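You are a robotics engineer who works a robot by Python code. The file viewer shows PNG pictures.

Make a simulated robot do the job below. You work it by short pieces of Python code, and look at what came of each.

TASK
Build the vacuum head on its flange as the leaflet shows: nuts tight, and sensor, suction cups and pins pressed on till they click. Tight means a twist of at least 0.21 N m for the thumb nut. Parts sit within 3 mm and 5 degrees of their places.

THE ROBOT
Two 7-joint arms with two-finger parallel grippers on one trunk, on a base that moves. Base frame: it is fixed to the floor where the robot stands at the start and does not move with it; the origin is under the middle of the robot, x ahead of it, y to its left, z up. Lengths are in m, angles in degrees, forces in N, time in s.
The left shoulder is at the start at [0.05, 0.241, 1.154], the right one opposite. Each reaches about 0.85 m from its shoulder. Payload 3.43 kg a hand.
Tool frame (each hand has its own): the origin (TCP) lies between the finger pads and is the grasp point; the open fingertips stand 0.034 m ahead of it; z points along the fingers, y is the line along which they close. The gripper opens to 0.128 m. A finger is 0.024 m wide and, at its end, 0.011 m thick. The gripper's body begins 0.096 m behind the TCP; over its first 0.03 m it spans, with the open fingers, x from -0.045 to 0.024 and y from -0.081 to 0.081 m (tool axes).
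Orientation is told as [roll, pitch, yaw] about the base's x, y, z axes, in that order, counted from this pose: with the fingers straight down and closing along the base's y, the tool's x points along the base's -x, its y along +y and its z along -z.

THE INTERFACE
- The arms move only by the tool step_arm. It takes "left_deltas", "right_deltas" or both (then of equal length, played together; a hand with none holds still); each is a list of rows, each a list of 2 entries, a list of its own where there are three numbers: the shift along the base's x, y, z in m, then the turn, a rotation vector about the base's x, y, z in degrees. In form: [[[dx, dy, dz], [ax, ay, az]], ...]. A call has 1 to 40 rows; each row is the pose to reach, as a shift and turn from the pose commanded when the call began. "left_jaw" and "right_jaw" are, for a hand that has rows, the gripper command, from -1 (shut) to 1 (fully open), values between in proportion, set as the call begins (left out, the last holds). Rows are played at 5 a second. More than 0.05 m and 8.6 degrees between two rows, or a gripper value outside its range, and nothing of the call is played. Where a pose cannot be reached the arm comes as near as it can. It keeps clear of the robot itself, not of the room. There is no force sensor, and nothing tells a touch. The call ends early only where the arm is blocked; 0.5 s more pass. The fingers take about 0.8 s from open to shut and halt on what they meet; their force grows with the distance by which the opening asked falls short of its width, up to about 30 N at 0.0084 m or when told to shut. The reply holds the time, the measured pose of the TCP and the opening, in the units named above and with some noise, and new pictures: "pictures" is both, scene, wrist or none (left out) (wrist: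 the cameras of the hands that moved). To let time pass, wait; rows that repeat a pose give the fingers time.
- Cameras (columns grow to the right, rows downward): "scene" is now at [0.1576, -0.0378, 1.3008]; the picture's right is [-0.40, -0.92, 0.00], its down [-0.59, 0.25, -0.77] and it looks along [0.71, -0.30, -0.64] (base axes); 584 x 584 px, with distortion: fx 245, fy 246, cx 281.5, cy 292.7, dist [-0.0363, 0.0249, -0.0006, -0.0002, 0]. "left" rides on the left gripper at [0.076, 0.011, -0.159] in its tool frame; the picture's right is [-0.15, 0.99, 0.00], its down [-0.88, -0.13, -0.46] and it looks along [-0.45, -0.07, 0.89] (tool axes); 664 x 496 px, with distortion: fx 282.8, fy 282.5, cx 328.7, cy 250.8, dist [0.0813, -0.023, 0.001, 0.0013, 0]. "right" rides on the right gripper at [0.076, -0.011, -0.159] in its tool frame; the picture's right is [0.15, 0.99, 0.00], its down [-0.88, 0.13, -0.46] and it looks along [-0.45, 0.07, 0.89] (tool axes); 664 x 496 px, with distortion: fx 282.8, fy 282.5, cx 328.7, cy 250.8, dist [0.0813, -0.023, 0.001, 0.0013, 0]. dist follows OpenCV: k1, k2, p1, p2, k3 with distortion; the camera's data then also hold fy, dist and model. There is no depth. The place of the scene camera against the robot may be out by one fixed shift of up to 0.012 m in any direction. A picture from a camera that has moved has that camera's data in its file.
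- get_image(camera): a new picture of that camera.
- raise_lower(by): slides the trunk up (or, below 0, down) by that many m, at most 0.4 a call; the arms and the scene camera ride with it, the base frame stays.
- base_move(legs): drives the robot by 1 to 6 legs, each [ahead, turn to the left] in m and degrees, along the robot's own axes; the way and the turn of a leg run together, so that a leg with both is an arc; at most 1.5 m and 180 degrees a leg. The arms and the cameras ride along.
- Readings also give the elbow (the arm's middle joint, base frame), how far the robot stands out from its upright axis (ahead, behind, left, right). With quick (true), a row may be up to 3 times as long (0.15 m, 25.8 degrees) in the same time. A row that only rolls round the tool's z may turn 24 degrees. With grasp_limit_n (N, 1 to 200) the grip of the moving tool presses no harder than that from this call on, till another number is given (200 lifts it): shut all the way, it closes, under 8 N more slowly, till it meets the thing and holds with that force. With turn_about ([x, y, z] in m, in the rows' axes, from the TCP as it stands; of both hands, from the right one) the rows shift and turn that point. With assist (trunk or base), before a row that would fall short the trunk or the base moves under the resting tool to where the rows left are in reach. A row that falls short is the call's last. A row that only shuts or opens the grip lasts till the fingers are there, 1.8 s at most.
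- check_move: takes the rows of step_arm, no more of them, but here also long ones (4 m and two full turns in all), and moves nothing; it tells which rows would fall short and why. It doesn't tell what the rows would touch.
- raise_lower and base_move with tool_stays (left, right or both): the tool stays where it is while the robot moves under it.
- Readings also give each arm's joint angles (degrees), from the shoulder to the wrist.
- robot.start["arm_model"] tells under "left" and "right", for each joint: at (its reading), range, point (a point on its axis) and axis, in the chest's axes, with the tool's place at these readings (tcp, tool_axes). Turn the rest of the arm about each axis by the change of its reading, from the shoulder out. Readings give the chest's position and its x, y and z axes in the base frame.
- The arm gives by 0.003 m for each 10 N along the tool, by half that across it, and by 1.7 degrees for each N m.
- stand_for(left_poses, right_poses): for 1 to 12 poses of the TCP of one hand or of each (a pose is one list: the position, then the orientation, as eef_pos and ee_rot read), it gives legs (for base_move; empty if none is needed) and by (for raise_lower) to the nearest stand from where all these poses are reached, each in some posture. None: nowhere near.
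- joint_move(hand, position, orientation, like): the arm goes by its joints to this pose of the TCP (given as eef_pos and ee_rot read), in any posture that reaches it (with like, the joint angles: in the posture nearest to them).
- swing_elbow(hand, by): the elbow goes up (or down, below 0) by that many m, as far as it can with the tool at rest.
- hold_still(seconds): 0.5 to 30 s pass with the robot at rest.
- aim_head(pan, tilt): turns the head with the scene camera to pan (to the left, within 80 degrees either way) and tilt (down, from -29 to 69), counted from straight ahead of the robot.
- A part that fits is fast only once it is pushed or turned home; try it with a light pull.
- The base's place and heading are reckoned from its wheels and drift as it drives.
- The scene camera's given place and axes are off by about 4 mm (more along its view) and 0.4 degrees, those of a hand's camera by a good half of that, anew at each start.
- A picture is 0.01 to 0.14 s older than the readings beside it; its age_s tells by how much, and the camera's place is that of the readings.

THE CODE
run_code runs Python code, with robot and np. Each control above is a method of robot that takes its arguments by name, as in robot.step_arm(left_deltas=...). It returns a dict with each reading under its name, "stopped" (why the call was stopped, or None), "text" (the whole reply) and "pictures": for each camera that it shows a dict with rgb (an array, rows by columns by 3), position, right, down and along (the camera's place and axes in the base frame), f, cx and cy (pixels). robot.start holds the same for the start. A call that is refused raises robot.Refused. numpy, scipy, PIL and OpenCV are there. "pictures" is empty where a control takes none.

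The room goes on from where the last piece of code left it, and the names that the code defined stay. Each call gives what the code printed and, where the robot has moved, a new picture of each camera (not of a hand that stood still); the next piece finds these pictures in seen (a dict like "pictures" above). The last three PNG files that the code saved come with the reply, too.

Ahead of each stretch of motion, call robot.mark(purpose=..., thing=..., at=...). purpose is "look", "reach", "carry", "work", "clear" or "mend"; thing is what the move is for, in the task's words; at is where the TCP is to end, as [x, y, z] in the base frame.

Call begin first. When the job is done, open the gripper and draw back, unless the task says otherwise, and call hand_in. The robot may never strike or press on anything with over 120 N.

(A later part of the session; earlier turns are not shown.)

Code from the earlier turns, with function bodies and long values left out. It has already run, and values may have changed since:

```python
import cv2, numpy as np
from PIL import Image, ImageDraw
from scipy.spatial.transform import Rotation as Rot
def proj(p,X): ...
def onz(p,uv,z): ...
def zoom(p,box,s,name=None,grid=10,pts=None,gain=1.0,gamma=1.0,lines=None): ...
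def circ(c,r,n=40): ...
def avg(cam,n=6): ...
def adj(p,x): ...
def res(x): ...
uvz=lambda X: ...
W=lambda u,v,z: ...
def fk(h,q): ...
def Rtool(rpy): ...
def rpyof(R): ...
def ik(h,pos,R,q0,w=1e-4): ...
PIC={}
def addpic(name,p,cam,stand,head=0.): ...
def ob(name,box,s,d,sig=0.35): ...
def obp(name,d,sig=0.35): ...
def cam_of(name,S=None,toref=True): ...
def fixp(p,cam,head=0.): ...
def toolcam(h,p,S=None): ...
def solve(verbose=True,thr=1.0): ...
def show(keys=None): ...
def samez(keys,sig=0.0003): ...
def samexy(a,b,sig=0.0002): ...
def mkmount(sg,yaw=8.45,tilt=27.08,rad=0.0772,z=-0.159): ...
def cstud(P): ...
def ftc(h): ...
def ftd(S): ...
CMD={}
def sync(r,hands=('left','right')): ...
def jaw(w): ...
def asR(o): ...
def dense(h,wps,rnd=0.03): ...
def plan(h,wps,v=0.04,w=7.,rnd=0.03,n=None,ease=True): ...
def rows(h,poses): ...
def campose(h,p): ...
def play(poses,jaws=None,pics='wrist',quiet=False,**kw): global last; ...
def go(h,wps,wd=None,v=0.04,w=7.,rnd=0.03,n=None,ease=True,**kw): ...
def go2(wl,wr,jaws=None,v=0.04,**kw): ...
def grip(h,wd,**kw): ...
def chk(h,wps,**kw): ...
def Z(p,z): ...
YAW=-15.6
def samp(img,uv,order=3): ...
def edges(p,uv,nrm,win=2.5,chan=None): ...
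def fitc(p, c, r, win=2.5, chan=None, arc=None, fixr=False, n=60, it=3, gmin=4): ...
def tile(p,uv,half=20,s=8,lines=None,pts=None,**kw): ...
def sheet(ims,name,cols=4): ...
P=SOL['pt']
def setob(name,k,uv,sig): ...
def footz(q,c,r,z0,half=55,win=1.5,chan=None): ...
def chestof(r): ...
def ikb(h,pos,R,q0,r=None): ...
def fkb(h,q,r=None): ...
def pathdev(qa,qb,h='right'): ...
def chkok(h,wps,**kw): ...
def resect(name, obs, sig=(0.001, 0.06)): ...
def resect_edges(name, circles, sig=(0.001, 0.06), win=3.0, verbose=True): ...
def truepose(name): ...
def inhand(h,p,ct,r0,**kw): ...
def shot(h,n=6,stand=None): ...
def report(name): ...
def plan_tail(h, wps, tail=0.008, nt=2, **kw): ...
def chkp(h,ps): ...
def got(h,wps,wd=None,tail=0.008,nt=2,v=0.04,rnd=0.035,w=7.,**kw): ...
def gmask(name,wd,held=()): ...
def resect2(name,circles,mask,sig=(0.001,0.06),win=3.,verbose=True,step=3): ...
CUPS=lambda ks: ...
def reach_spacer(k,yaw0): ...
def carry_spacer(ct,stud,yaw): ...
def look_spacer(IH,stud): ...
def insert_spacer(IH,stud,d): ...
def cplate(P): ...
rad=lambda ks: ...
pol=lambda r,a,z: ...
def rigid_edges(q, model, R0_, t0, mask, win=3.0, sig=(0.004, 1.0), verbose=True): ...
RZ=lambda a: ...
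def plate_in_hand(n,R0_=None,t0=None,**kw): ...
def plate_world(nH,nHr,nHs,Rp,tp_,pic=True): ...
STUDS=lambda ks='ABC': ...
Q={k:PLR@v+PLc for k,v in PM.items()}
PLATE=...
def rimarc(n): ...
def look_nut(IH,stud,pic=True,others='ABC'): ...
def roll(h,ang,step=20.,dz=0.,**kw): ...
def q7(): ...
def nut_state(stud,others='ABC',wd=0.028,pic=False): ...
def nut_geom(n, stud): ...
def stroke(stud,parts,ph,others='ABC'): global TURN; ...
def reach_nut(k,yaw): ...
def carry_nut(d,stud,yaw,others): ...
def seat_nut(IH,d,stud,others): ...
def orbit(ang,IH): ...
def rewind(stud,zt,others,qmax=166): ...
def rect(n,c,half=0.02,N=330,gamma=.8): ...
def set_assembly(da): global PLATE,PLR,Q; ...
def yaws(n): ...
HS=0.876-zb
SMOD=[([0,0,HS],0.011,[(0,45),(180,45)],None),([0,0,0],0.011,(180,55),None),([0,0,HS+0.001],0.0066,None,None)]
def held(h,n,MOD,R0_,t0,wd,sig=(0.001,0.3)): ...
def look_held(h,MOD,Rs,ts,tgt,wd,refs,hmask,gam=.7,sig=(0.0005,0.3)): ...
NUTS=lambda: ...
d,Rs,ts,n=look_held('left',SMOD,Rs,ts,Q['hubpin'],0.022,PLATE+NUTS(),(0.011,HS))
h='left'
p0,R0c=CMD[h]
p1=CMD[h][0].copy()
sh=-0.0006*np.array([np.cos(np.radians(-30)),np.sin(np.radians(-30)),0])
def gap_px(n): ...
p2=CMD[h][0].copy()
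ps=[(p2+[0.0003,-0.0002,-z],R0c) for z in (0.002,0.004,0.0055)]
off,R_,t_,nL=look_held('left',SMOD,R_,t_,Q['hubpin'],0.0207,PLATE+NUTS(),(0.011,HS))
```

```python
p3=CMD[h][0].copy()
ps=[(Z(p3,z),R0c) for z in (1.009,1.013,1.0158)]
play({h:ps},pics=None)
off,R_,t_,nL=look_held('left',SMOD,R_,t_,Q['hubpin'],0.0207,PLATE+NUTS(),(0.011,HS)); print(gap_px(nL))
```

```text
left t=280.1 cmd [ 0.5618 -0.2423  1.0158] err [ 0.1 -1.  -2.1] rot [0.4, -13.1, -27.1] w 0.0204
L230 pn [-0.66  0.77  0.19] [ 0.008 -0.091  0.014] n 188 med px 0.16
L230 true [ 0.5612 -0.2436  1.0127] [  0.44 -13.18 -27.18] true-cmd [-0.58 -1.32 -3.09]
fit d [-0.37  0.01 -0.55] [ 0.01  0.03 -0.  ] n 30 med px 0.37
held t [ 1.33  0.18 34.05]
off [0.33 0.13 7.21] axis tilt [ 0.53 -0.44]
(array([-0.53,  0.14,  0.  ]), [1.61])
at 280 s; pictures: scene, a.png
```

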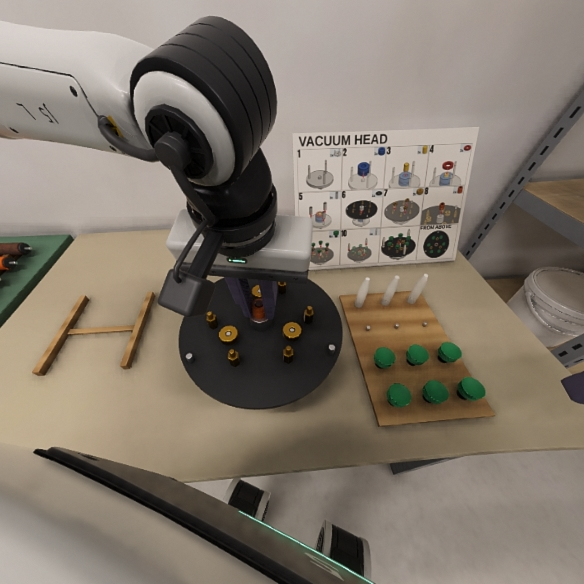

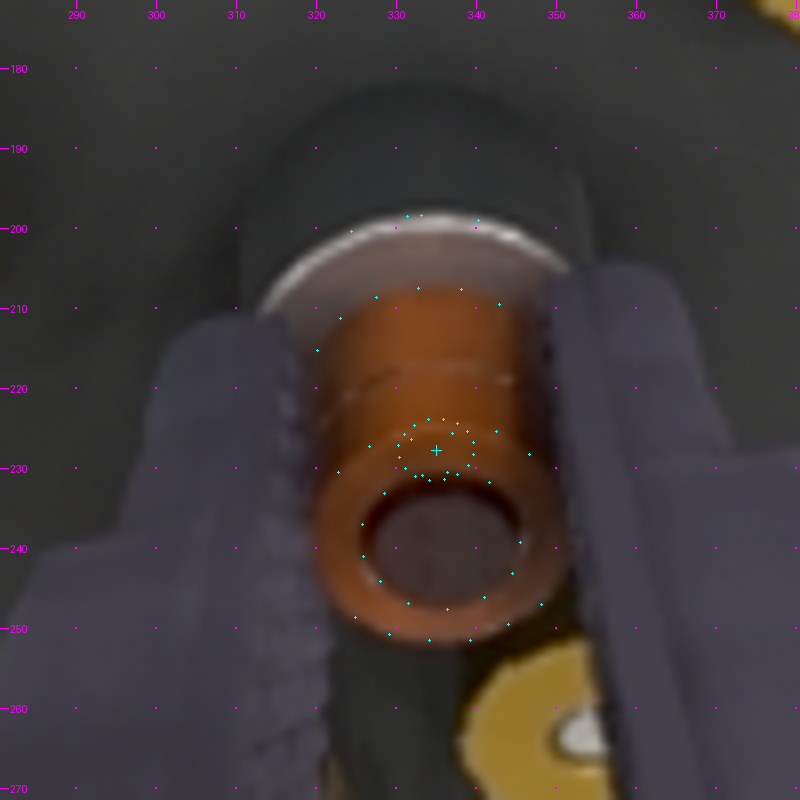

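```python
def stand(turn,fwd=0.,dz=0.):
    hd_=np.radians(-40.4+turn); Rz=Rot.from_euler('z',hd_).as_matrix()
    c=np.array([0.2026,-0.1255,1.1535+dz])+fwd*np.array([np.cos(np.radians(-40.4+turn/2)),np.sin(np.radians(-40.4+turn/2)),0]); return c,Rz
key={'cup1':Z(P['cup1'],.915),'cup3':Z(P['cup3'],.915),'cup4':Z(P['cup4'],.915),'pin1':Z(P['pin1'],.92),'pin3':Z(P['pin3'],.92),
     'n90':Z(Q['n90'],1.02),'n30':Z(Q['n30'],1.02),'n150':Z(Q['n150'],1.05),'n210':Z(Q['n210'],1.05),'pgC':Z(Q['pgC'],1.0),'pgB':Z(Q['pgB'],1.0),'pgBh':Z(Q['pgB'],1.09),'pgA':Z(Q['pgA'],1.0)}
for turn in (10,21,28,35):
    c,Rz=stand(turn); print('turn',turn)
    for k,p in key.items():
        q,e=ik('right',Rz.T@(p-c),Rz.T@Rtool([0,0,YAW]),np.array([105,55,-87,110,-75,95,-110.]))
        print('  ',k,q.round(0),round(e*1e3,2))
```

```text
turn 10
   cup1 [  94.   45.  -95.  131.  -89.   87. -109.] 0.0
   cup3 [  95.   67.  -96.  128.  -89.   88. -134.] 0.0
   cup4 [  94.   39.  -95.  117.  -88.   86. -117.] 0.0
   pin1 [  94.   22.  -95.   80.  -86.   87. -137.] 0.0
   pin3 [  93.   35.  -95.   77.  -86.   87. -153.] 0.0
   n90 [ 106.  -14.  -87.   74.  -75.   93. -106.] 0.0
   n30 [ 104.  -13.  -89.   62.  -77.   95. -119.] 0.0
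   n150 [111.  -5. -84.  94. -69.  92. -95.] 0.0
   n210 [110.   9. -84. 105. -68.  93. -98.] 0.0
   pgC [ 101.  -13.  -91.   51.  -79.   94. -131.] 0.0
   pgB [106. -17. -88.  84. -75.  89. -94.] 0.0
   pgBh [116. -17. -81.  76. -66.  96. -98.] 0.0
   pgA [ 107.   21.  -91.  113.  -73.   88. -103.] 0.0
turn 21
   cup1 [  95.   60.  -96.  141.  -90.   87. -103.] 0.0
   cup3 [  96.   86.  -96.  137.  -90.   89. -133.] 0.0
   cup4 [  94.   55.  -96.  128.  -89.   87. -111.] 0.0
   pin1 [  94.   40.  -95.   94.  -87.   87. -130.] 0.0
   pin3 [  94.   54.  -96.   91.  -87.   88. -147.] 0.0
   n90 [106.  -1. -88.  86. -74.  92. -96.] 0.0
   n30 [ 104.    2.  -89.   77.  -77.   94. -109.] 0.0
   n150 [111.   7. -85. 103. -68.  92. -86.] 0.0
   n210 [111.  21. -85. 114. -67.  93. -89.] 0.0
   pgC [ 101.    5.  -91.   69.  -80.   94. -119.] 0.0
   pgB [105.  -5. -89.  93. -75.  89. -85.] 0.0
   pgBh [116.  -5. -83.  86. -65.  96. -89.] 0.0
   pgA [105.  34. -88. 123. -74.  92. -94.] 0.0
turn 28
   cup1 [ 140.   56. -146.  143.  -79.   64. -106.] 13.35
   cup3 [  96.   99.  -96.  142.  -91.   91. -134.] 0.0
   cup4 [  95.   66.  -96.  134.  -90.   88. -109.] 0.0
   pin1 [  95.   52.  -96.  102.  -88.   87. -127.] 0.0
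   pin3 [  95.   66.  -96.   98.  -88.   88. -145.] 0.0
   n90 [106.   7. -89.  93. -74.  92. -91.] 0.0
   n30 [ 104.   12.  -90.   85.  -76.   94. -103.] 0.0
   n150 [113.  14. -87. 109. -66.  91. -81.] 0.0
   n210 [112.  29. -85. 120. -65.  93. -84.] 0.0
   pgC [ 101.   16.  -91.   79.  -80.   94. -113.] 0.0
   pgB [105.   2. -89. 100. -74.  89. -80.] 0.0
   pgBh [116.   2. -84.  93. -64.  95. -84.] 0.0
   pgA [106.  42. -88. 129. -73.  92. -89.] 0.0
turn 35
   cup1 [ 141.   71. -146.  143.  -80.   77. -108.] 31.99
   cup3 [ 140.  121. -127.  143.  -96.  114. -140.] 9.28
   cup4 [  95.   78.  -96.  140.  -90.   88. -108.] 0.0
   pin1 [  95.   63.  -96.  109.  -88.   88. -124.] 0.0
   pin3 [  96.   78.  -96.  105.  -89.   89. -144.] 0.0
   n90 [107.  16. -91. 100. -73.  91. -86.] 0.0
   n30 [105.  22. -90.  93. -76.  95. -98.] 0.0
   n150 [111.  21. -85. 115. -67.  93. -75.] 0.0
   n210 [114.  37. -86. 126. -64.  93. -79.] 0.0
   pgC [ 102.   27.  -92.   88.  -80.   94. -108.] 0.0
   pgB [106.  10. -90. 106. -74.  89. -74.] 0.0
   pgBh [116.  10. -85.  99. -63.  95. -78.] 0.0
   pgA [107.  51. -88. 135. -72.  93. -85.] 0.0
at 280 s; pictures: none, as the robot has not moved
```

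```python
key={'cup1':Z(P['cup1'],.915),'cup1h':Z(P['cup1'],.97),'cup1hh':np.array([.43,-.39,1.04]),'cup2':Z(P['cup2'],.915),'cup2h':Z(P['cup2'],.97),'cup3h':Z(P['cup3'],.97),'mid':np.array([.47,-.35,1.07]),
     'n90':Z(Q['n90'],1.025),'n30':Z(Q['n30'],1.025),'n210':Z(Q['n210'],1.07),'pgC':Z(Q['pgC'],1.0),'pgCh':Z(Q['pgC'],1.06),'pgB':Z(Q['pgB'],1.0),'pgBh':Z(Q['pgB'],1.09),'pgAh':Z(Q['pgA'],1.06),'pin3':Z(P['pin3'],.92)}
for turn in (12,15):
    c,Rz=stand(turn); print('turn',turn)
    for k,p in key.items():
        q,e=ik('right',Rz.T@(p-c),Rz.T@Rtool([0,0,YAW]),np.array([105,55,-87,110,-75,95,-110.]))
        print('  ',k,q.round(0),round(e*1e3,2))
# cup and pin shapes
ims=[]
for n in PIC:
    q=cam_of(n)
    for k,dz in (('cup1',-.017),('cup4',-.017),('pin1',-.04)):
        c=P[k]+[0,0,dz]; dd=c-q['position']; D=np.linalg.norm(dd)
        if dd@q['along']/D<0.65 or D>0.36: continue
        uv=proj(q,c[None])[0]
        if not(25<uv[0]<640 and 25<uv[1]<330): continue
        ims.append((k,round(D,3),n,round(np.degrees(np.arctan2(np.hypot(*dd[:2]),-dd[2])))))
print(sorted(ims,key=lambda a:(a[0],-a[3]))[:400])
```

```text
turn 12
   cup1 [  94.   48.  -95.  133.  -89.   87. -108.] 0.0
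   cup1h [ 101.   48.  -89.  132.  -79.   91. -108.] 0.0
   cup1hh [ 109.   39.  -84.  124.  -68.   96. -106.] 0.0
   cup2 [  95.   60.  -96.  133.  -89.   87. -120.] 0.0
   cup2h [ 101.   60.  -90.  132.  -80.   93. -121.] 0.0
   cup3h [  99.   70.  -89.  129.  -81.   95. -133.] 0.0
   mid [ 111.   27.  -83.  113.  -66.   97. -105.] 0.0
   n90 [ 106.  -12.  -87.   76.  -74.   93. -104.] 0.0
   n30 [ 105.  -10.  -89.   64.  -76.   95. -117.] 0.0
   n210 [112.  11. -83. 105. -66.  95. -97.] 0.0
   pgC [ 101.  -10.  -91.   55.  -79.   94. -128.] 0.0
   pgCh [ 107.  -12.  -88.   49.  -76.  100. -131.] 0.0
   pgB [106. -15. -88.  85. -75.  89. -93.] 0.0
   pgBh [116. -15. -82.  78. -66.  96. -97.] 0.0
   pgAh [ 112.   23.  -86.  111.  -66.   94. -103.] 0.0
   pin3 [  94.   38.  -95.   80.  -87.   88. -151.] 0.0
turn 15
   cup1 [  92.   52.  -93.  136.  -90.   88. -106.] 0.0
   cup1h [ 100.   52.  -89.  135.  -79.   92. -107.] 0.0
   cup1hh [ 109.   43.  -84.  126.  -67.   96. -104.] 0.0
   cup2 [  95.   65.  -96.  135.  -90.   87. -119.] 0.0
   cup2h [ 100.   64.  -89.  134.  -80.   94. -119.] 0.0
   cup3h [ 101.   75.  -90.  131.  -81.   96. -133.] 0.0
   mid [ 112.   31.  -83.  115.  -65.   98. -102.] 0.0
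   n90 [ 106.   -8.  -88.   79.  -74.   93. -102.] 0.0
   n30 [ 105.   -6.  -89.   68.  -76.   95. -114.] 0.0
   n210 [113.  14. -83. 107. -65.  95. -95.] 0.0
   pgC [ 101.   -5.  -91.   60.  -80.   94. -125.] 0.0
   pgCh [ 107.   -6.  -88.   54.  -76.   99. -128.] 0.0
   pgB [106. -11. -88.  88. -75.  89. -90.] 0.0
   pgBh [116. -12. -82.  81. -65.  96. -94.] 0.0
   pgAh [ 112.   26.  -85.  113.  -66.   95. -101.] 0.0
   pin3 [  94.   43.  -95.   84.  -87.   88. -150.] 0.0
[('cup1', np.float64(0.354), 'L190', 40), ('cup1', np.float64(0.349), 'L140', 39), ('cup1', np.float64(0.341), 'L200', 38), ('cup1', np.float64(0.344), 'L201', 38), ('cup1', np.float64(0.337), 'L199', 37), ('cup1', np.float64(0.333), 'L198', 36), ('cup1', np.float64(0.328), 'L197', 35), ('cup1', np.float64(0.324), 'L194', 34), ('cup1', np.float64(0.324), 'L195', 34), ('cup1', np.float64(0.324), 'L196', 34), ('cup1', np.float64(0.331), 'R7', 16), ('cup1', np.float64(0.332), 'R131', 10), ('cup1', np.float64(0.332), 'R135', 10), ('cup1', np.float64(0.331), 'R138', 10), ('cup1', np.float64(0.332), 'R141', 10), ('cup1', np.float64(0.331), 'R144', 10), ('cup4', np.float64(0.306), 'R103', 42), ('cup4', np.float64(0.307), 'R101', 41), ('cup4', np.float64(0.307), 'R102', 41), ('cup4', np.float64(0.358), 'L183', 41), ('cup4', np.float64(0.356), 'L186', 41), ('cup4', np.float64(0.359), 'L187', 41), ('cup4', np.float64(0.357), 'L189', 41), ('cup4', np.float64(0.359), 'L191', 41), ('cup4', np.float64(0.352), 'L190', 40), ('cup4', np.float64(0.35), 'L215', 40), ('cup4', np.float64(0.317), 'R9', 39), ('cup4', np.float64(0.348), 'L140', 39), ('cup4', np.float64(0.345), 'L201', 39), ('cup4', np.float64(0.326), 'R107', 38), ('cup4', np.float64(0.326), 'R108', 38), ('cup4', np.float64(0.326), 'R112', 38), ('cup4', np.float64(0.324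), 'R113', 38), ('cup4', np.float64(0.343), 'L200', 38), ('cup4', np.float64(0.336), 'L198', 37), ('cup4', np.float64(0.34), 'L199', 37), ('cup4', np.float64(0.345), 'R106', 36), ('cup4', np.float64(0.34), 'R111', 36), ('cup4', np.float64(0.333), 'L197', 36), ('cup4', np.float64(0.329), 'L194', 35), ('cup4', np.float64(0.329), 'L195', 35), ('cup4', np.float64(0.329), 'L196', 35), ('cup4', np.float64(0.241), 'R124', 33), ('cup4', np.float64(0.242), 'R125', 33), ('cup4', np.float64(0.273), 'R128', 26), ('cup4', np.float64(0.301), 'L193', 26), ('cup4', np.float64(0.328), 'R127', 22), ('cup4', np.float64(0.341), 'R126', 21), ('cup4', np.float64(0.339), 'R7', 20), ('cup4', np.float64(0.216), 'R119', 19), ('cup4', np.float64(0.216), 'R120', 19), ('cup4', np.float64(0.341), 'R131', 17), ('cup4', np.float64(0.341), 'R135', 17), ('cup4', np.float64(0.34), 'R138', 17), ('cup4', np.float64(0.34), 'R141', 17), ('cup4', np.float64(0.34), 'R144', 16), ('cup4', np.float64(0.202), 'R114', 4), ('cup4', np.float64(0.202), 'R115', 4), ('pin1', np.float64(0.335), 'R101', 52), ('pin1', np.float64(0.334), 'R102', 52), ('pin1', np.float64(0.334), 'R103', 52), ('pin1', np.float64(0.343), 'R9', 50), ('pin1', np.float64(0.35), 'R107', 49), ('pin1', np.float64(0.35), 'R108', 49), ('pin1', np.float64(0.351), 'R112', 49), ('pin1', np.float64(0.349), 'R113', 49), ('pin1', np.float64(0.263), 'R124', 48), ('pin1', np.float64(0.318), 'R118', 47), ('pin1', np.float64(0.263), 'R125', 47), ('pin1', np.float64(0.36), 'L182', 47), ('pin1', np.float64(0.359), 'L184', 47), ('pin1', np.float64(0.36), 'L185', 47), ('pin1', np.float64(0.357), 'L187', 47), ('pin1', np.float64(0.358), 'L188', 47), ('pin1', np.float64(0.359), 'L216', 47), ('pin1', np.float64(0.355), 'L191', 46), ('pin1', np.float64(0.355), 'L192', 46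), ('pin1', np.float64(0.308), 'R128', 45), ('pin1', np.float64(0.349), 'L215', 45), ('pin1', np.float64(0.346), 'L180', 44), ('pin1', np.float64(0.343), 'L183', 44), ('pin1', np.float64(0.341), 'L186', 44), ('pin1', np.float64(0.342), 'L189', 44), ('pin1', np.float64(0.239), 'R119', 42), ('pin1', np.float64(0.359), 'L179', 42), ('pin1', np.float64(0.332), 'L193', 42), ('pin1', np.float64(0.24), 'R120', 41), ('pin1', np.float64(0.229), 'R114', 39), ('pin1', np.float64(0.228), 'R115', 39), ('pin1', np.float64(0.354), 'R127', 38)]
at 280 s; pictures: none, as the robot has not moved
```

```python
h='left'; p3=CMD[h][0].copy()
LP=np.array([0.72,0.03,1.08])
robot.mark(purpose='clear',thing='sensor',at=[float(x) for x in LP])
ps=plan(h,[(Z(p3,1.075),None),(LP,None)],v=0.04,rnd=0.03); chkp(h,ps)
grip(h,0.038,pics=None)
play({h:ps},pics=None)
robot.mark(purpose='reach',thing='suction cups',at=[0.418,-0.503,1.039])
r=robot.base_move(legs=[[0,15]]); last=r
print({k:v for k,v in r.items() if k not in('text','pictures')})
```

```text
left t=280.9 cmd [ 0.5618 -0.2423  1.0158] err [-0.1 -2.2 -0.4] rot [0.4, -13.1, -27.2] w 0.0377
left t=283.8 cmd [0.72 0.03 1.08] err [-0.2 -0.2 -2. ] rot [0.3, -13.1, -27.2] w 0.0377
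{'stopped': None, 'time': 285.3, 'left_eef_pos': [0.6631, 0.1561, 1.0785], 'left_ee_rot': [0.2, -13.2, -12.1], 'left_gripper_width': 0.0377, 'left_joint angles': [115.9, 99.6, -78.4, 125.1, -80.2, 112.5, -140.6], 'left_elbow': [0.4583, 0.3666, 1.1449], 'right_eef_pos': [0.4186, -0.5012, 1.0399], 'right_ee_rot': [0.1, 0.0, -21.2], 'right_gripper_width': 0.032, 'right_joint angles': [109.4, 60.8, -87.4, 121.9, -71.2, 101.4, -121.0], 'right_elbow': [0.1783, -0.6682, 1.2097], 'trunk travel left (down, up)': [-0.324, 0.077], 'robot x, y, heading': [0.204, -0.1242, -25.3], 'stands out': [0.404, 0.28, 0.611, 0.563], 'chest position': [0.2015, -0.1235, 1.1529], 'chest axes': [[0.9035, -0.4286, 0.0], [0.4286, 0.9035, -0.0002], [0.0001, 0.0002, 1.0]], 'head pan, tilt': [20.0, 48.1]}
at 285 s; pictures: scene, right, left
```

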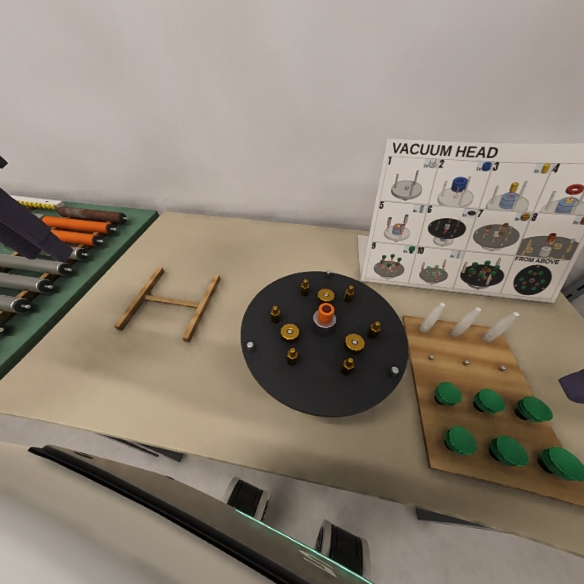

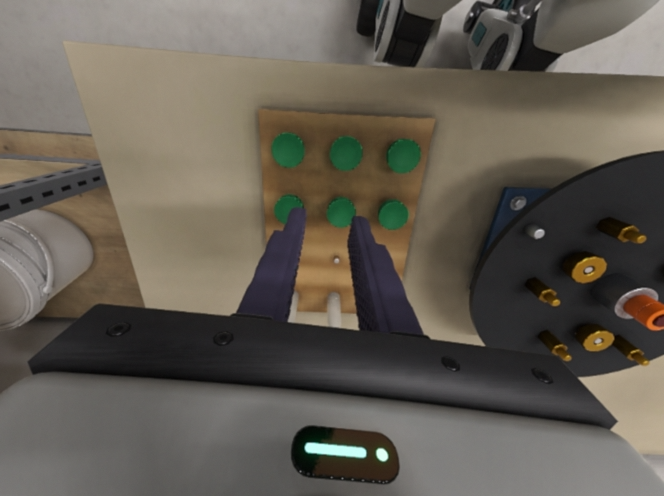

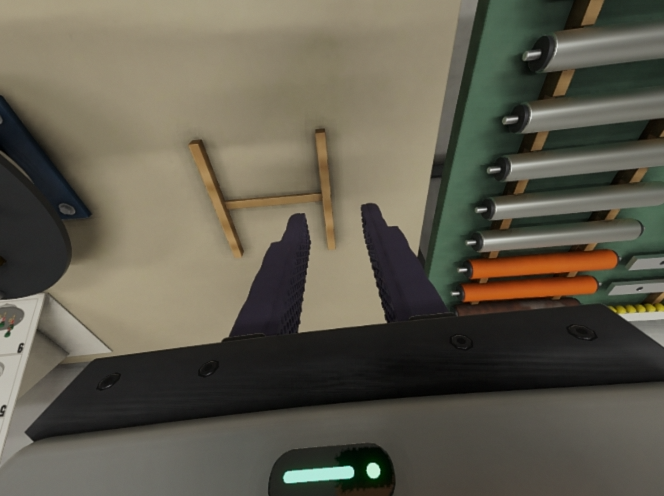

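```python
for hh in ('left','right'):
    p=avg(hh,10); cp=campose(hh,p); print(hh,cp[0],rpyof(cp[1]))
    CMD[hh]=(cp[0],cp[1]) if hh=='left' else (cp[0],Rtool([0,0,rpyof(cp[1])[2]]))
h='right'
n=shot(h,12); M=gmask(n,0.032)
print(CUPS([1]))
E=resect2(n,PLATE+CUPS([1,2,3,4,5,6]),M,sig=(0.003,0.4),win=4); tp,tR=report(n)
q=cam_of(n)
zoom(q,(470,150,664,380),5,name='a.png',grid=0,lines=[E],pts=proj(q,np.array([Q[k] for k in ('hub','n210','n270','n330','pgA')])),gamma=.8)
zoom(q,(604,275,664,335),14,name='b.png',grid=0,lines=[proj(q,circ(Q['hub'],.011,24)),proj(q,circ(Q['hub']+[0,0,.020],.011,24)),proj(q,circ(Q['hub'],.0171,24))],gamma=.8)
zoom(q,(250,110,440,250),5,name='c.png',grid=0,lines=[E],gamma=.8)
for i in range(1,7):
    f=fitc(q,P[f'cup{i}'],0.0167,win=2,arc=(180,80) if i>3 else None); print(i,((f['c']-P[f'cup{i}'])*1e3).round(2),round(f['r']*1e3,2),round(f['rms'],2))
```

```text
left [0.6629 0.1575 1.0788] [  0.1876 -13.2457 -12.2411]
right [ 0.4206 -0.5019  1.0395] [ -0.0258   0.0198 -21.1984]
[(array([ 0.4056, -0.4182,  0.8912]), 0.0167, (0, 110), None)]
R231 pn [-1.85 -1.17 -0.84] [0.217 0.009 0.046] n 154 med px 0.14
R231 true [ 0.4188 -0.5024  1.0385] [  0.17   0.11 -21.15] true-cmd [-1.86 -0.5  -0.92]
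1 [-0.39 -0.16  0.  ] 16.9 0.2
2 [-0.06 -0.14  0.  ] 16.66 0.2
3 [0.04 0.18 0.  ] 16.75 0.23
4 [-0.98 -0.33  0.  ] 16.49 0.13
5 [-0.93  0.31  0.  ] 16.58 0.25
6 [-3.75  2.97  0.  ] 15.4 0.15
at 285 s; pictures: a.png, b.png, c.png
```

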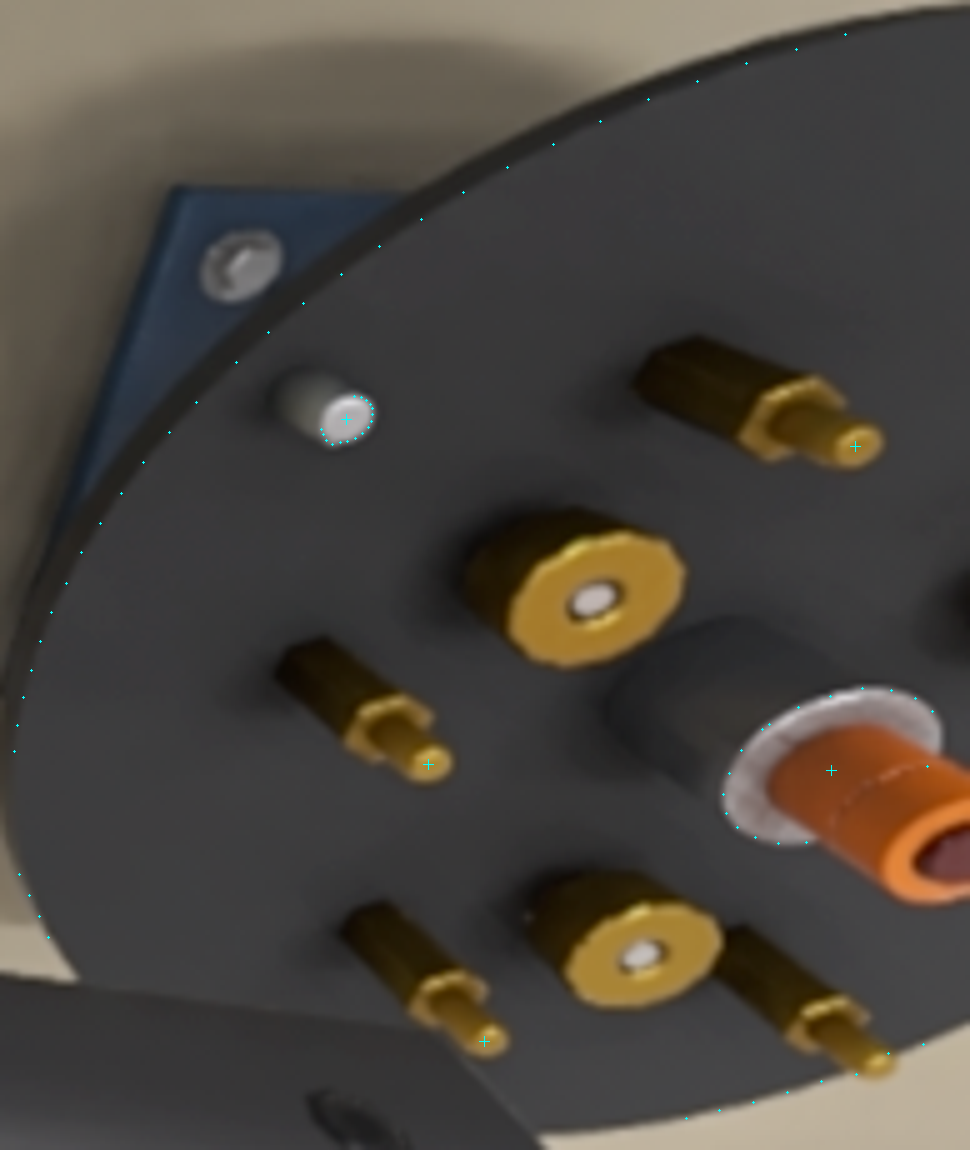

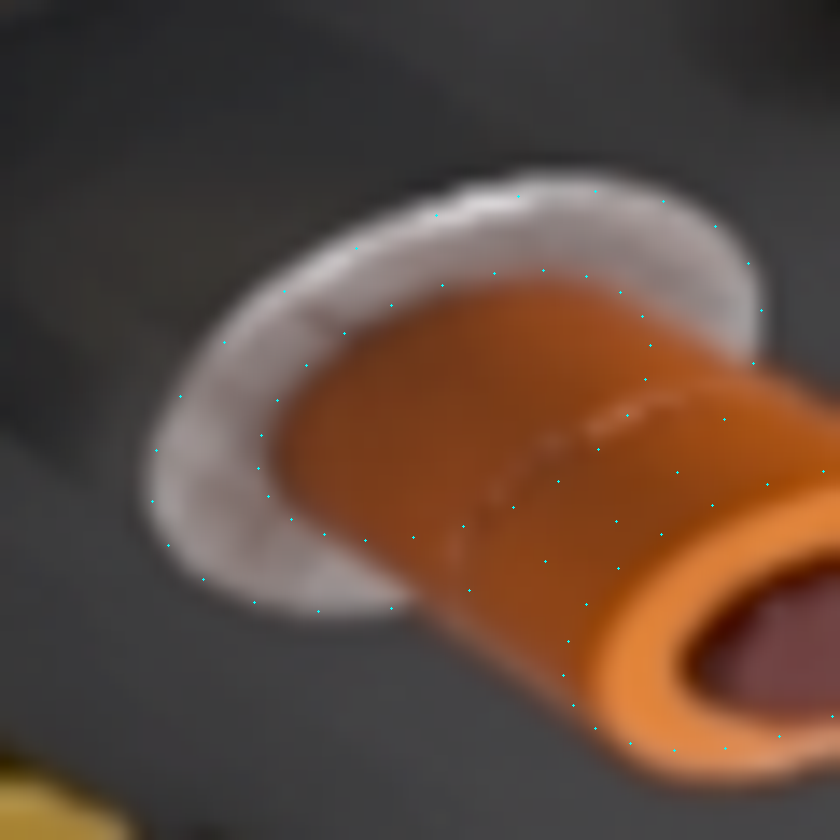

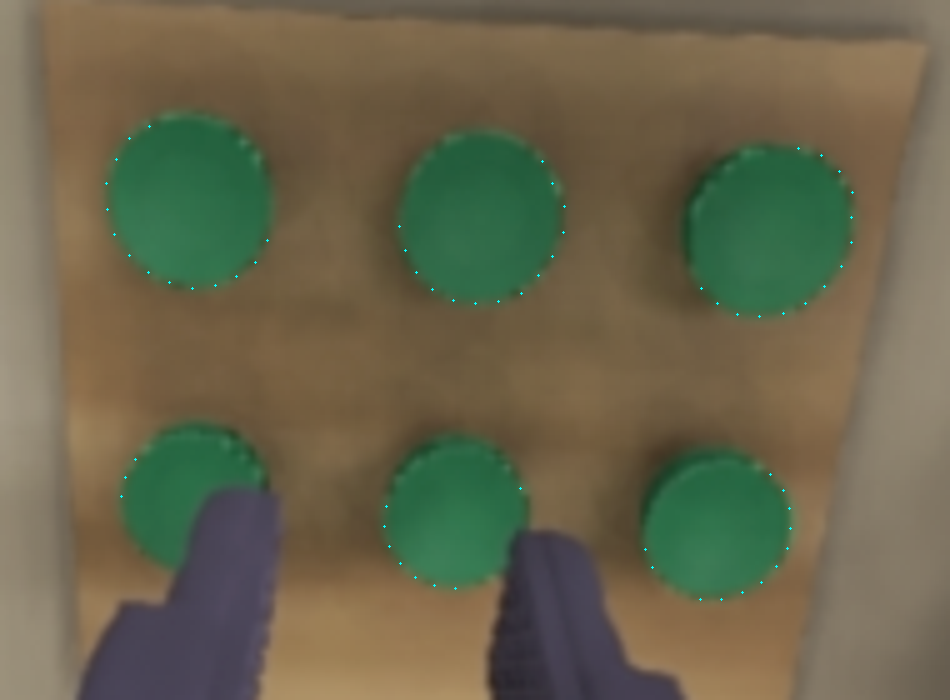

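```python
ims=[]
for n,k in (('R124','cup4'),('R103','cup4'),('L190','cup1'),('L215','cup4'),('L217','cup1'),('L220','cup4')):
    q=cam_of(n); c=P[k]-[0,0,.017]; uv=proj(q,c[None])[0]
    im=tile(q,uv,36,8,grid=0,gamma=.65,pts=proj(q,np.array([P[k]-[0,0,z] for z in (0,.01,.02,.03,.034)]))); ImageDraw.Draw(im).text((5,5),n,fill=(255,0,255)); ims.append(im)
sheet(ims,'a.png',cols=3)
ims=[]
for n,k in (('R124','pin1'),('R119','pin1'),('R114','pin1')):
    q=cam_of(n); c=P[k]-[0,0,.041]; uv=proj(q,c[None])[0]
    im=tile(q,uv,60,5,grid=0,gamma=1.0,pts=proj(q,np.array([P[k]-[0,0,z] for z in np.arange(0,.09,.01)]))); ImageDraw.Draw(im).text((5,5),n,fill=(255,0,255)); ims.append(im)
sheet(ims,'b.png',cols=3)
ps_=avg('scene',12); zoom(ps_,(400,280,584,500),6,name='c.png',grid=0,gamma=.8)
```

```text
at 285 s; pictures: a.png, b.png, c.png
```

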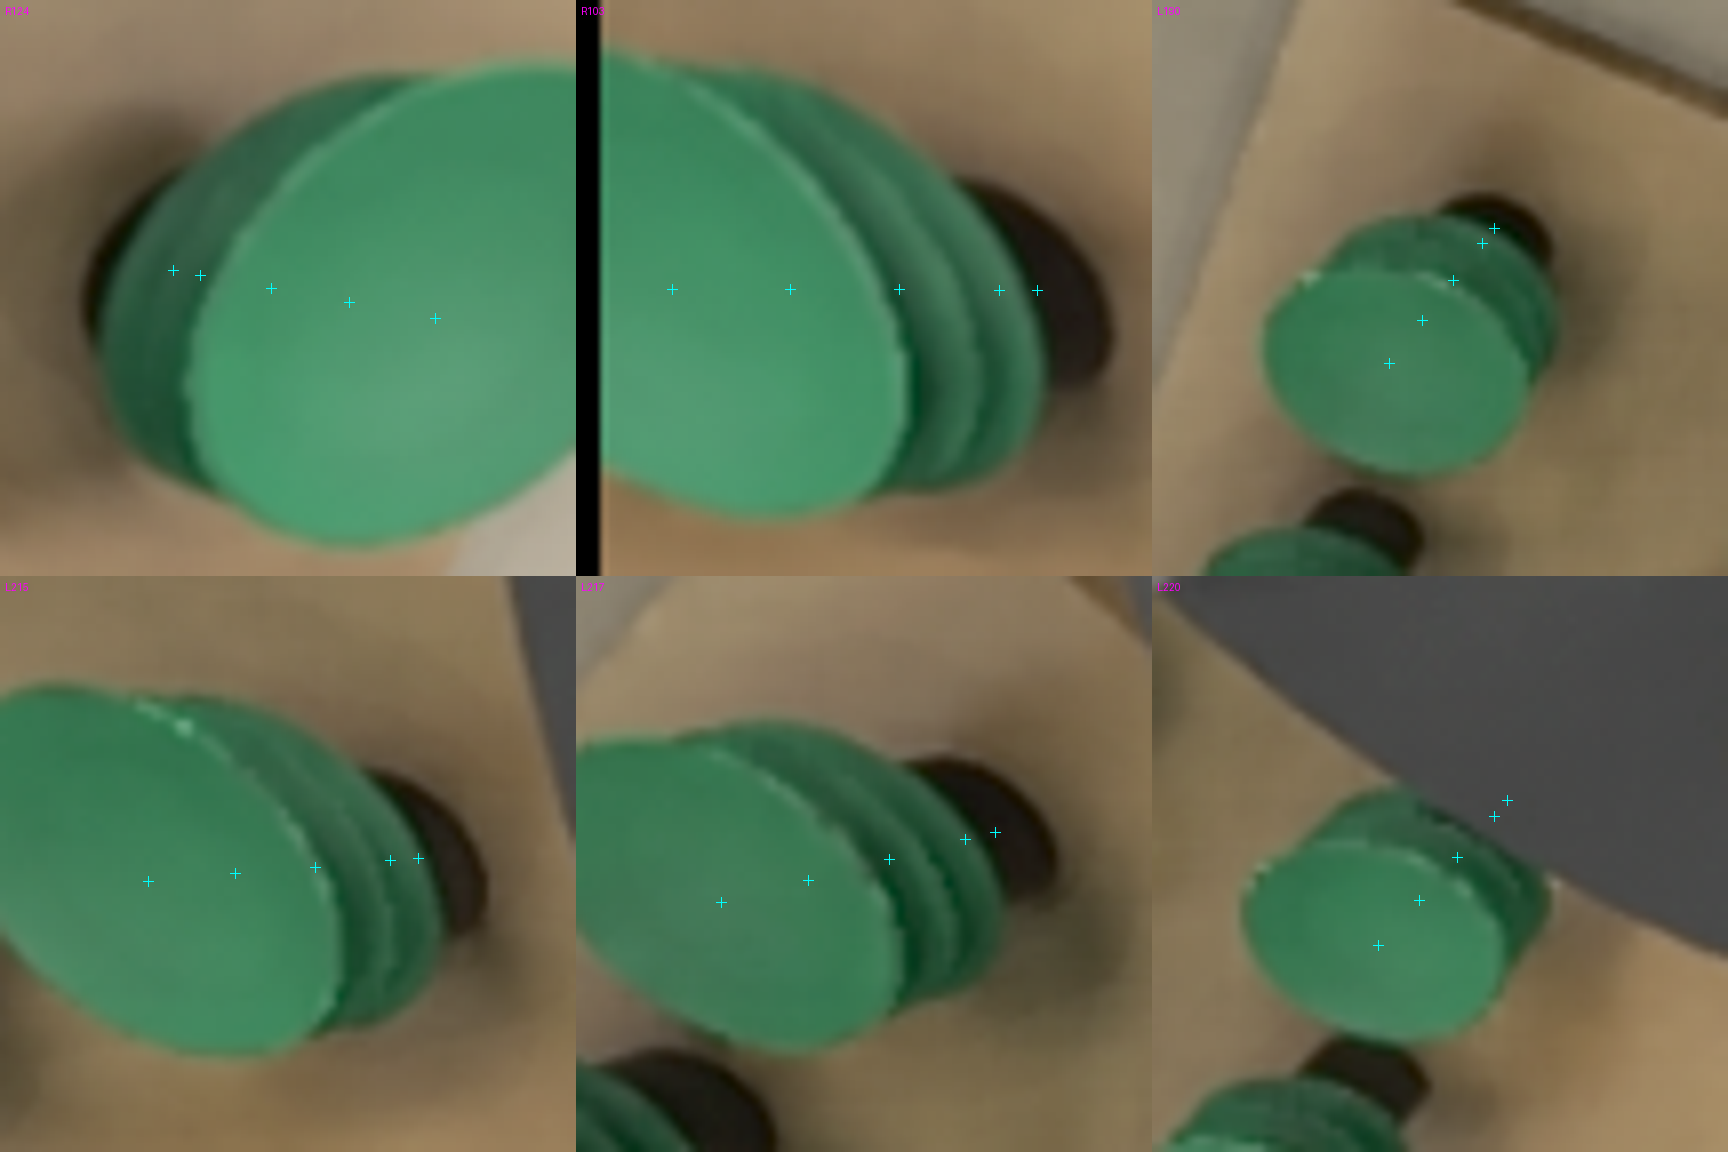

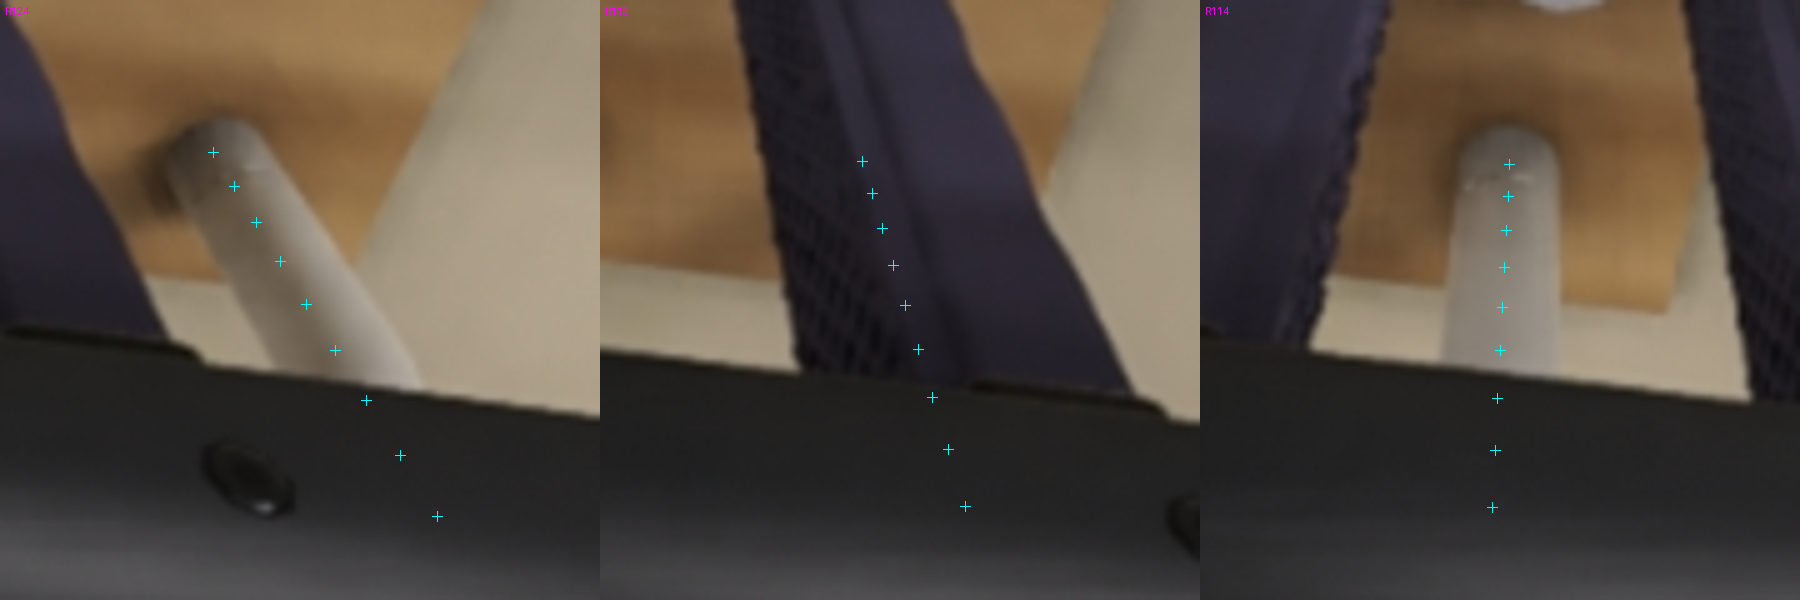

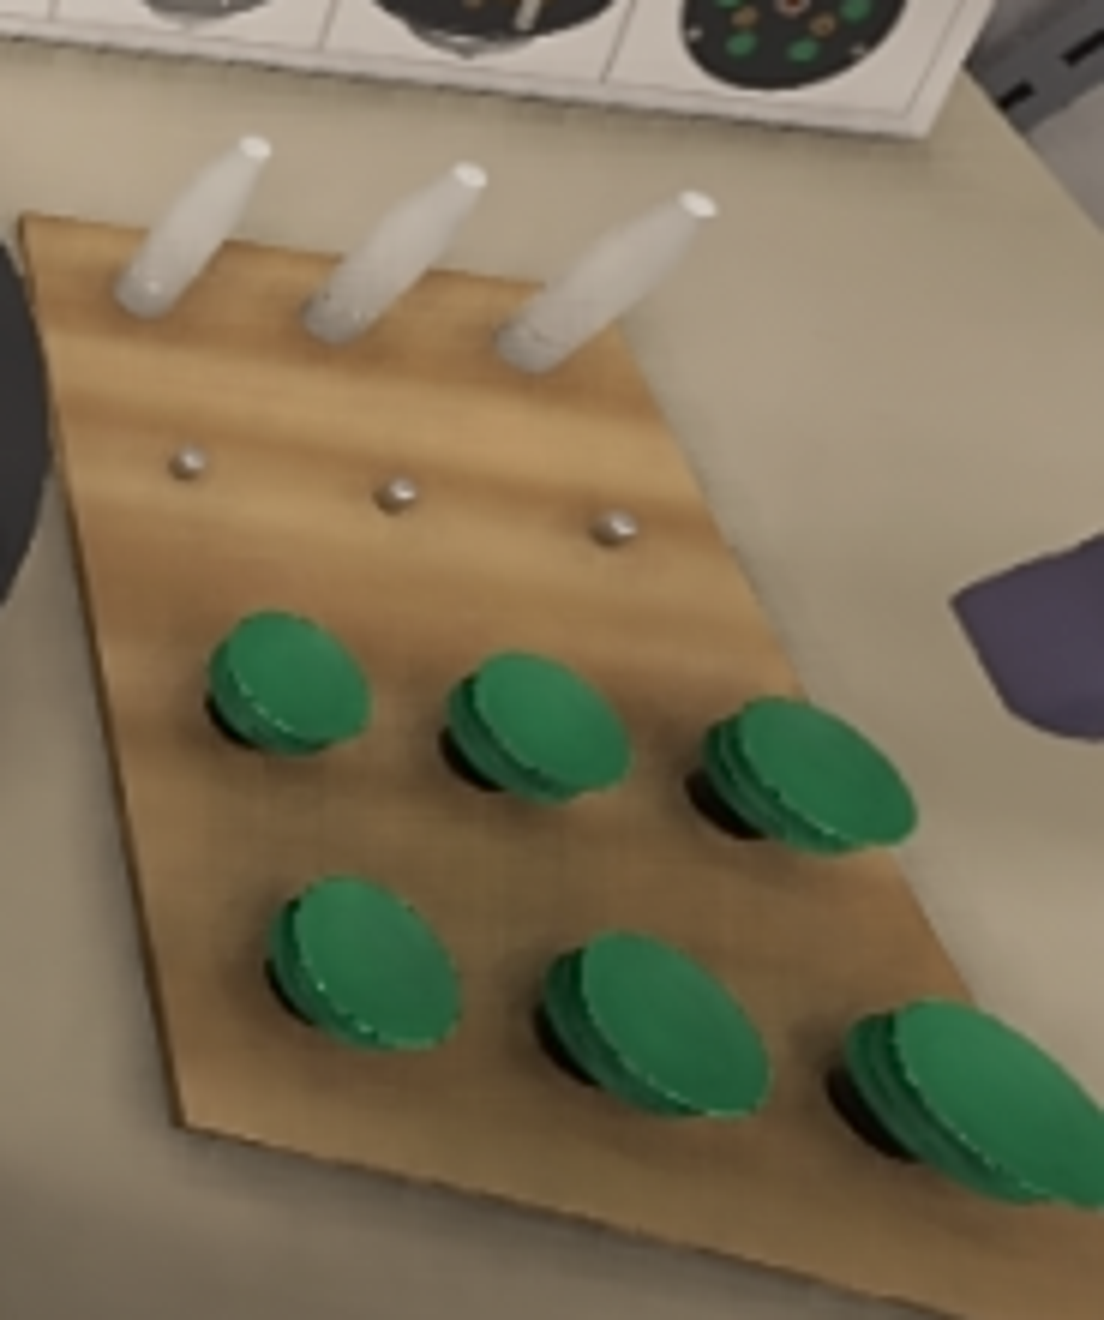

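```python
def ringfit(q,cxy,z0,r0,arc,chan=None):
    # finds z so that the fitted circle is coaxial with cxy
    z=z0
    for it in range(4):
        f=fitc(q,Z(cxy,z),r0,win=2.5,arc=arc,chan=chan); r0=f['r']
        d=f['c']-q['position']; s=((np.array(cxy[:2])-q['position'][:2])@d[:2])/(d[:2]@d[:2]); z=q['position'][2]+s*d[2]; r0*=s
    lat=np.cross(d[:2]/np.linalg.norm(d[:2]),(f['c'][:2]-cxy[:2]))
    return z,r0,lat,f
for n,k in (('L190','cup1'),('L215','cup4'),('L217','cup1'),('L215','cup5'),('L217','cup4'),('R124','cup4'),('L226','cup4'),('L226','cup5'),('L226','cup1'),('L226','cup6')):
    q=cam_of(n)
    try:
        ft=fitc(q,P[k],.0167,win=3,arc=(0,110)); c=ft['c']
        zb,rb,lb,fb=ringfit(q,c,0.876,.016,(180,65),chan=(-1,1,0))
        zs,rs_,ls,fs=ringfit(q,c,0.858,.009,(180,45))
        print(n,k,'top r',round(ft['r']*1e3,2),'bellow',round((c[2]-zb)*1e3,1),round(rb*1e3,2),round(fb['rms'],2),'stem',round((c[2]-zs)*1e3,1),round(rs_*1e3,2),round(fs['rms'],2))
    except Exception as e: print(n,k,e)
```

```text
L190 cup1 top r 16.73 bellow 15.6 15.01 0.07 stem 31.4 8.86 0.04
L215 cup4 top r 16.85 bellow 15.0 15.43 0.07 stem 31.4 8.82 0.05
L217 cup1 top r 16.7 bellow 14.8 15.48 0.08 stem 31.5 8.84 0.03
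L215 cup5 top r 15.62 bellow 15.0 15.27 0.1 stem 31.9 8.61 0.06
L217 cup4 OpenCV(4.12.0) /io/opencv/modules/calib3d/src/undistort.dispatch.cpp:347: error: (-215:Assertion failed) CV_IS_MAT(_src) && CV_IS_MAT(_dst) && (_src->rows == 1 || _src->cols == 1) && (_dst->rows == 1 || _dst->cols == 1) && _src->cols + _src->rows - 1 == _dst->rows + _dst->cols - 1 && (CV_MAT_TYPE(_src->type) == CV_32FC2 || CV_MAT_TYPE(_src->type) == CV_64FC2) && (CV_MAT_TYPE(_dst->type) == CV_32FC2 || CV_MAT_TYPE(_dst->type) == CV_64FC2) in function 'cvUndistortPointsInternal'

R124 cup4 top r 16.74 bellow 15.7 15.37 0.08 stem 32.1 8.6 0.03
L226 cup4 top r 16.72 bellow 15.1 15.41 0.07 stem 31.0 9.13 0.05
L226 cup5 top r 16.69 bellow 16.0 14.66 0.09 stem 31.7 8.81 0.04
L226 cup1 top r 16.73 bellow 14.7 15.6 0.09 stem 30.6 9.36 0.04
L226 cup6 top r 16.75 bellow 15.4 14.54 0.12 stem 37.4 1.97 0.03
at 285 s; pictures: none, as the robot has not moved
```

```python
h='right'; YW=float(rpyof(CMD[h][1])[2]); RY=Rtool([0,0,YW])
HC=0.0315
CMOD=[([0,0,HC],0.0167,[(0,55),(180,55)],None),([0,0,HC-0.0151],0.0154,(180,40),(-1,1,0))]
LEFTC=[1,2,3,4,5,6]
OFFB=np.array([-0.0015,-0.0005,-0.0008])   # true-cmd at the board
def reach_cup(i,via=()):
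    c=P[f'cup{i}']; g=Z(c,0.9115)-OFFB
    robot.mark(purpose='reach',thing='suction cup',at=[float(x) for x in g])
    got(h,list(via)+[(Z(g,0.965),RY),(g,RY)],0.050,tail=0.008,nt=2,v=0.04,rnd=0.03,pics=None)
    return see_cup(i)
def see_cup(i):
    c=P[f'cup{i}']; n=shot(h,8); M=gmask(n,0.050)
    E=resect2(n,CUPS(LEFTC)+PLATE[:1]+PLATE[2:3],M,sig=(0.002,0.15),win=4); tp,tR=report(n)
    q=cam_of(n); f=fitc(q,c,0.0167,win=3,arc=[(0,70),(180,70)]); ct=tR.T@(f['c']-tp)
    print('cup in tool',(ct*1e3).round(2),'r',round(f['r']*1e3,2),'rms',round(f['rms'],2),'world d',((f['c']-c)*1e3).round(2))
    tile(q,(337,235),60,6,name='a.png',lines=[f['E']],gamma=.7)
    return n,f['c'],tp,tR
n,cc,tp,tR=reach_cup(5)
```

```text
right t=287.2 cmd [ 0.4533 -0.493   0.9123] err [-1.3  0.2  0.3] rot [0.1, 0.0, -21.2] w 0.0502
R232 pn [-1.43 -1.11 -1.6 ] [ 0.174 -0.13   0.041] n 74 med px 0.18
R232 true [ 0.4518 -0.4932  0.9123] [  0.3   -0.   -21.11] true-cmd [-1.54 -0.15 -0.04]
cup in tool [ 0.15 -0.41 21.03] r 16.93 rms 0.09 world d [-0.29  0.12  0.  ]
at 287 s; pictures: scene, right, a.png
```

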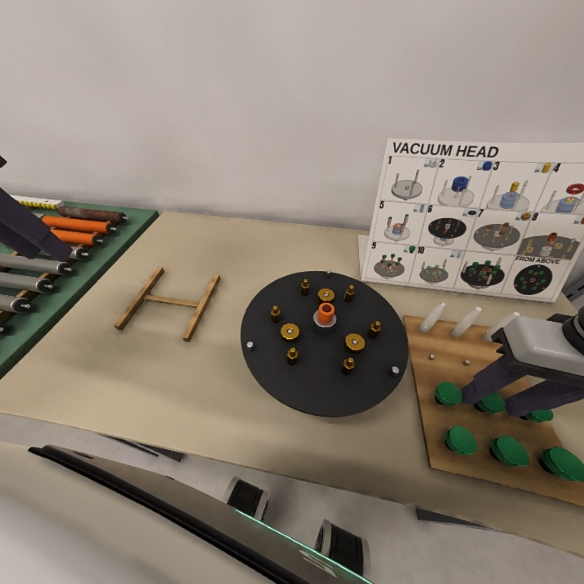

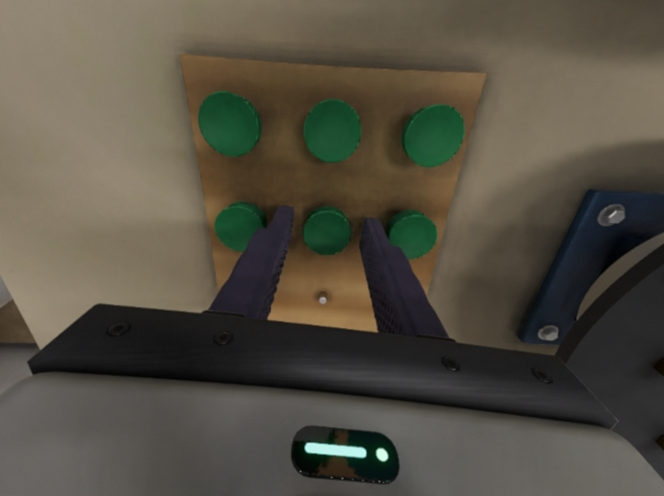

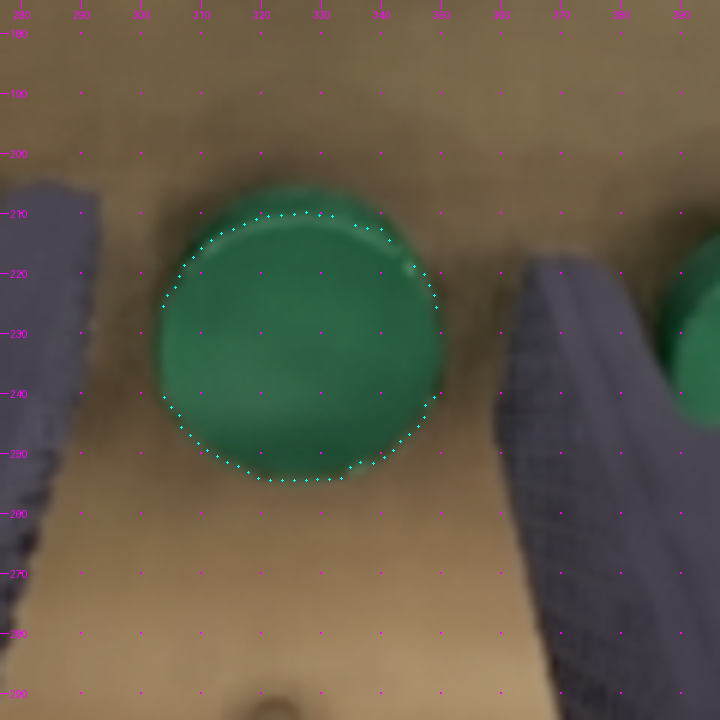

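```python
def cup_model(n,c):
    q=cam_of(n); out=[]
    for dz,r0,arc,chan in ((0,0.0167,(0,60),(-1,1,0)),(0,0.0169,(180,45),None),(0.0151,0.0154,(180,35),(-1,1,0))):
        cz=c-[0,0,dz]; d=cz-q['position']; t=np.arctan2(d[1],d[0])+np.radians(np.linspace(arc[0]-arc[1],arc[0]+arc[1],21)); e=np.c_[np.cos(t),np.sin(t),0*t]
        uv=proj(q,cz+r0*e); N=proj(q,cz+1.01*r0*e)-uv; N/=np.linalg.norm(N,axis=1)[:,None]
        E,g=edges(q,uv,N,1.5,chan); rr=np.linalg.norm(onz(q,E[g>3],cz[2])[:,:2]-cz[:2],axis=1)
        out.append(([0,0,HC-dz],float(np.median(rr)),arc,chan))
    print([round(o[1]*1e3,2) for o in out]); return out
CMOD=cup_model(n,cc)
def close_cup(cc,tp,tR):
    global Rc,tc
    ct=tR.T@(cc-tp); corr=tR@np.array([0,ct[1]+0.0001,0])
    if abs(ct[1])<0.0006: corr=np.zeros(3)
    play({h:[(CMD[h][0]+corr,RY)]},{h:0.},pics=None,grasp_limit_n=200)
    Rc=tR.T.copy(); tc=tR.T@(cc-[0,0,HC]-tp-corr); tc[1]=-0.0001+HC*(-Rc[1,2])
    n=shot(h,8); q=toolcam(h,PIC[n]['p']); print('prior',(tc*1e3).round(2))
    R,t,E=rigid_edges(q,CMOD,Rc,tc,np.zeros((496,664),np.uint8),sig=(0.0006,1.5),win=2.0); print('held',(t*1e3).round(2),'axis',np.degrees(R[:2,2]).round(2))
    tile(q,(330,232),45,8,name='a.png',lines=[E],gamma=.7); return R,t
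R_,t_=close_cup(cc,tp,tR)
```

```text
[16.98, 16.95, 15.2]
right t=288.3 cmd [ 0.4533 -0.493   0.9123] err [-1.2  0.3  0.2] rot [0.1, 0.0, -21.2] w 0.0321
prior [ 0.15 -0.26 52.53]
fit d [ 0.08 -0.16 -0.01] [0.03 0.2  0.  ] n 16 med px 0.12
held [ 0.23 -0.42 52.53] axis [-0.2   0.33]
at 288 s; pictures: scene, right, a.png
```

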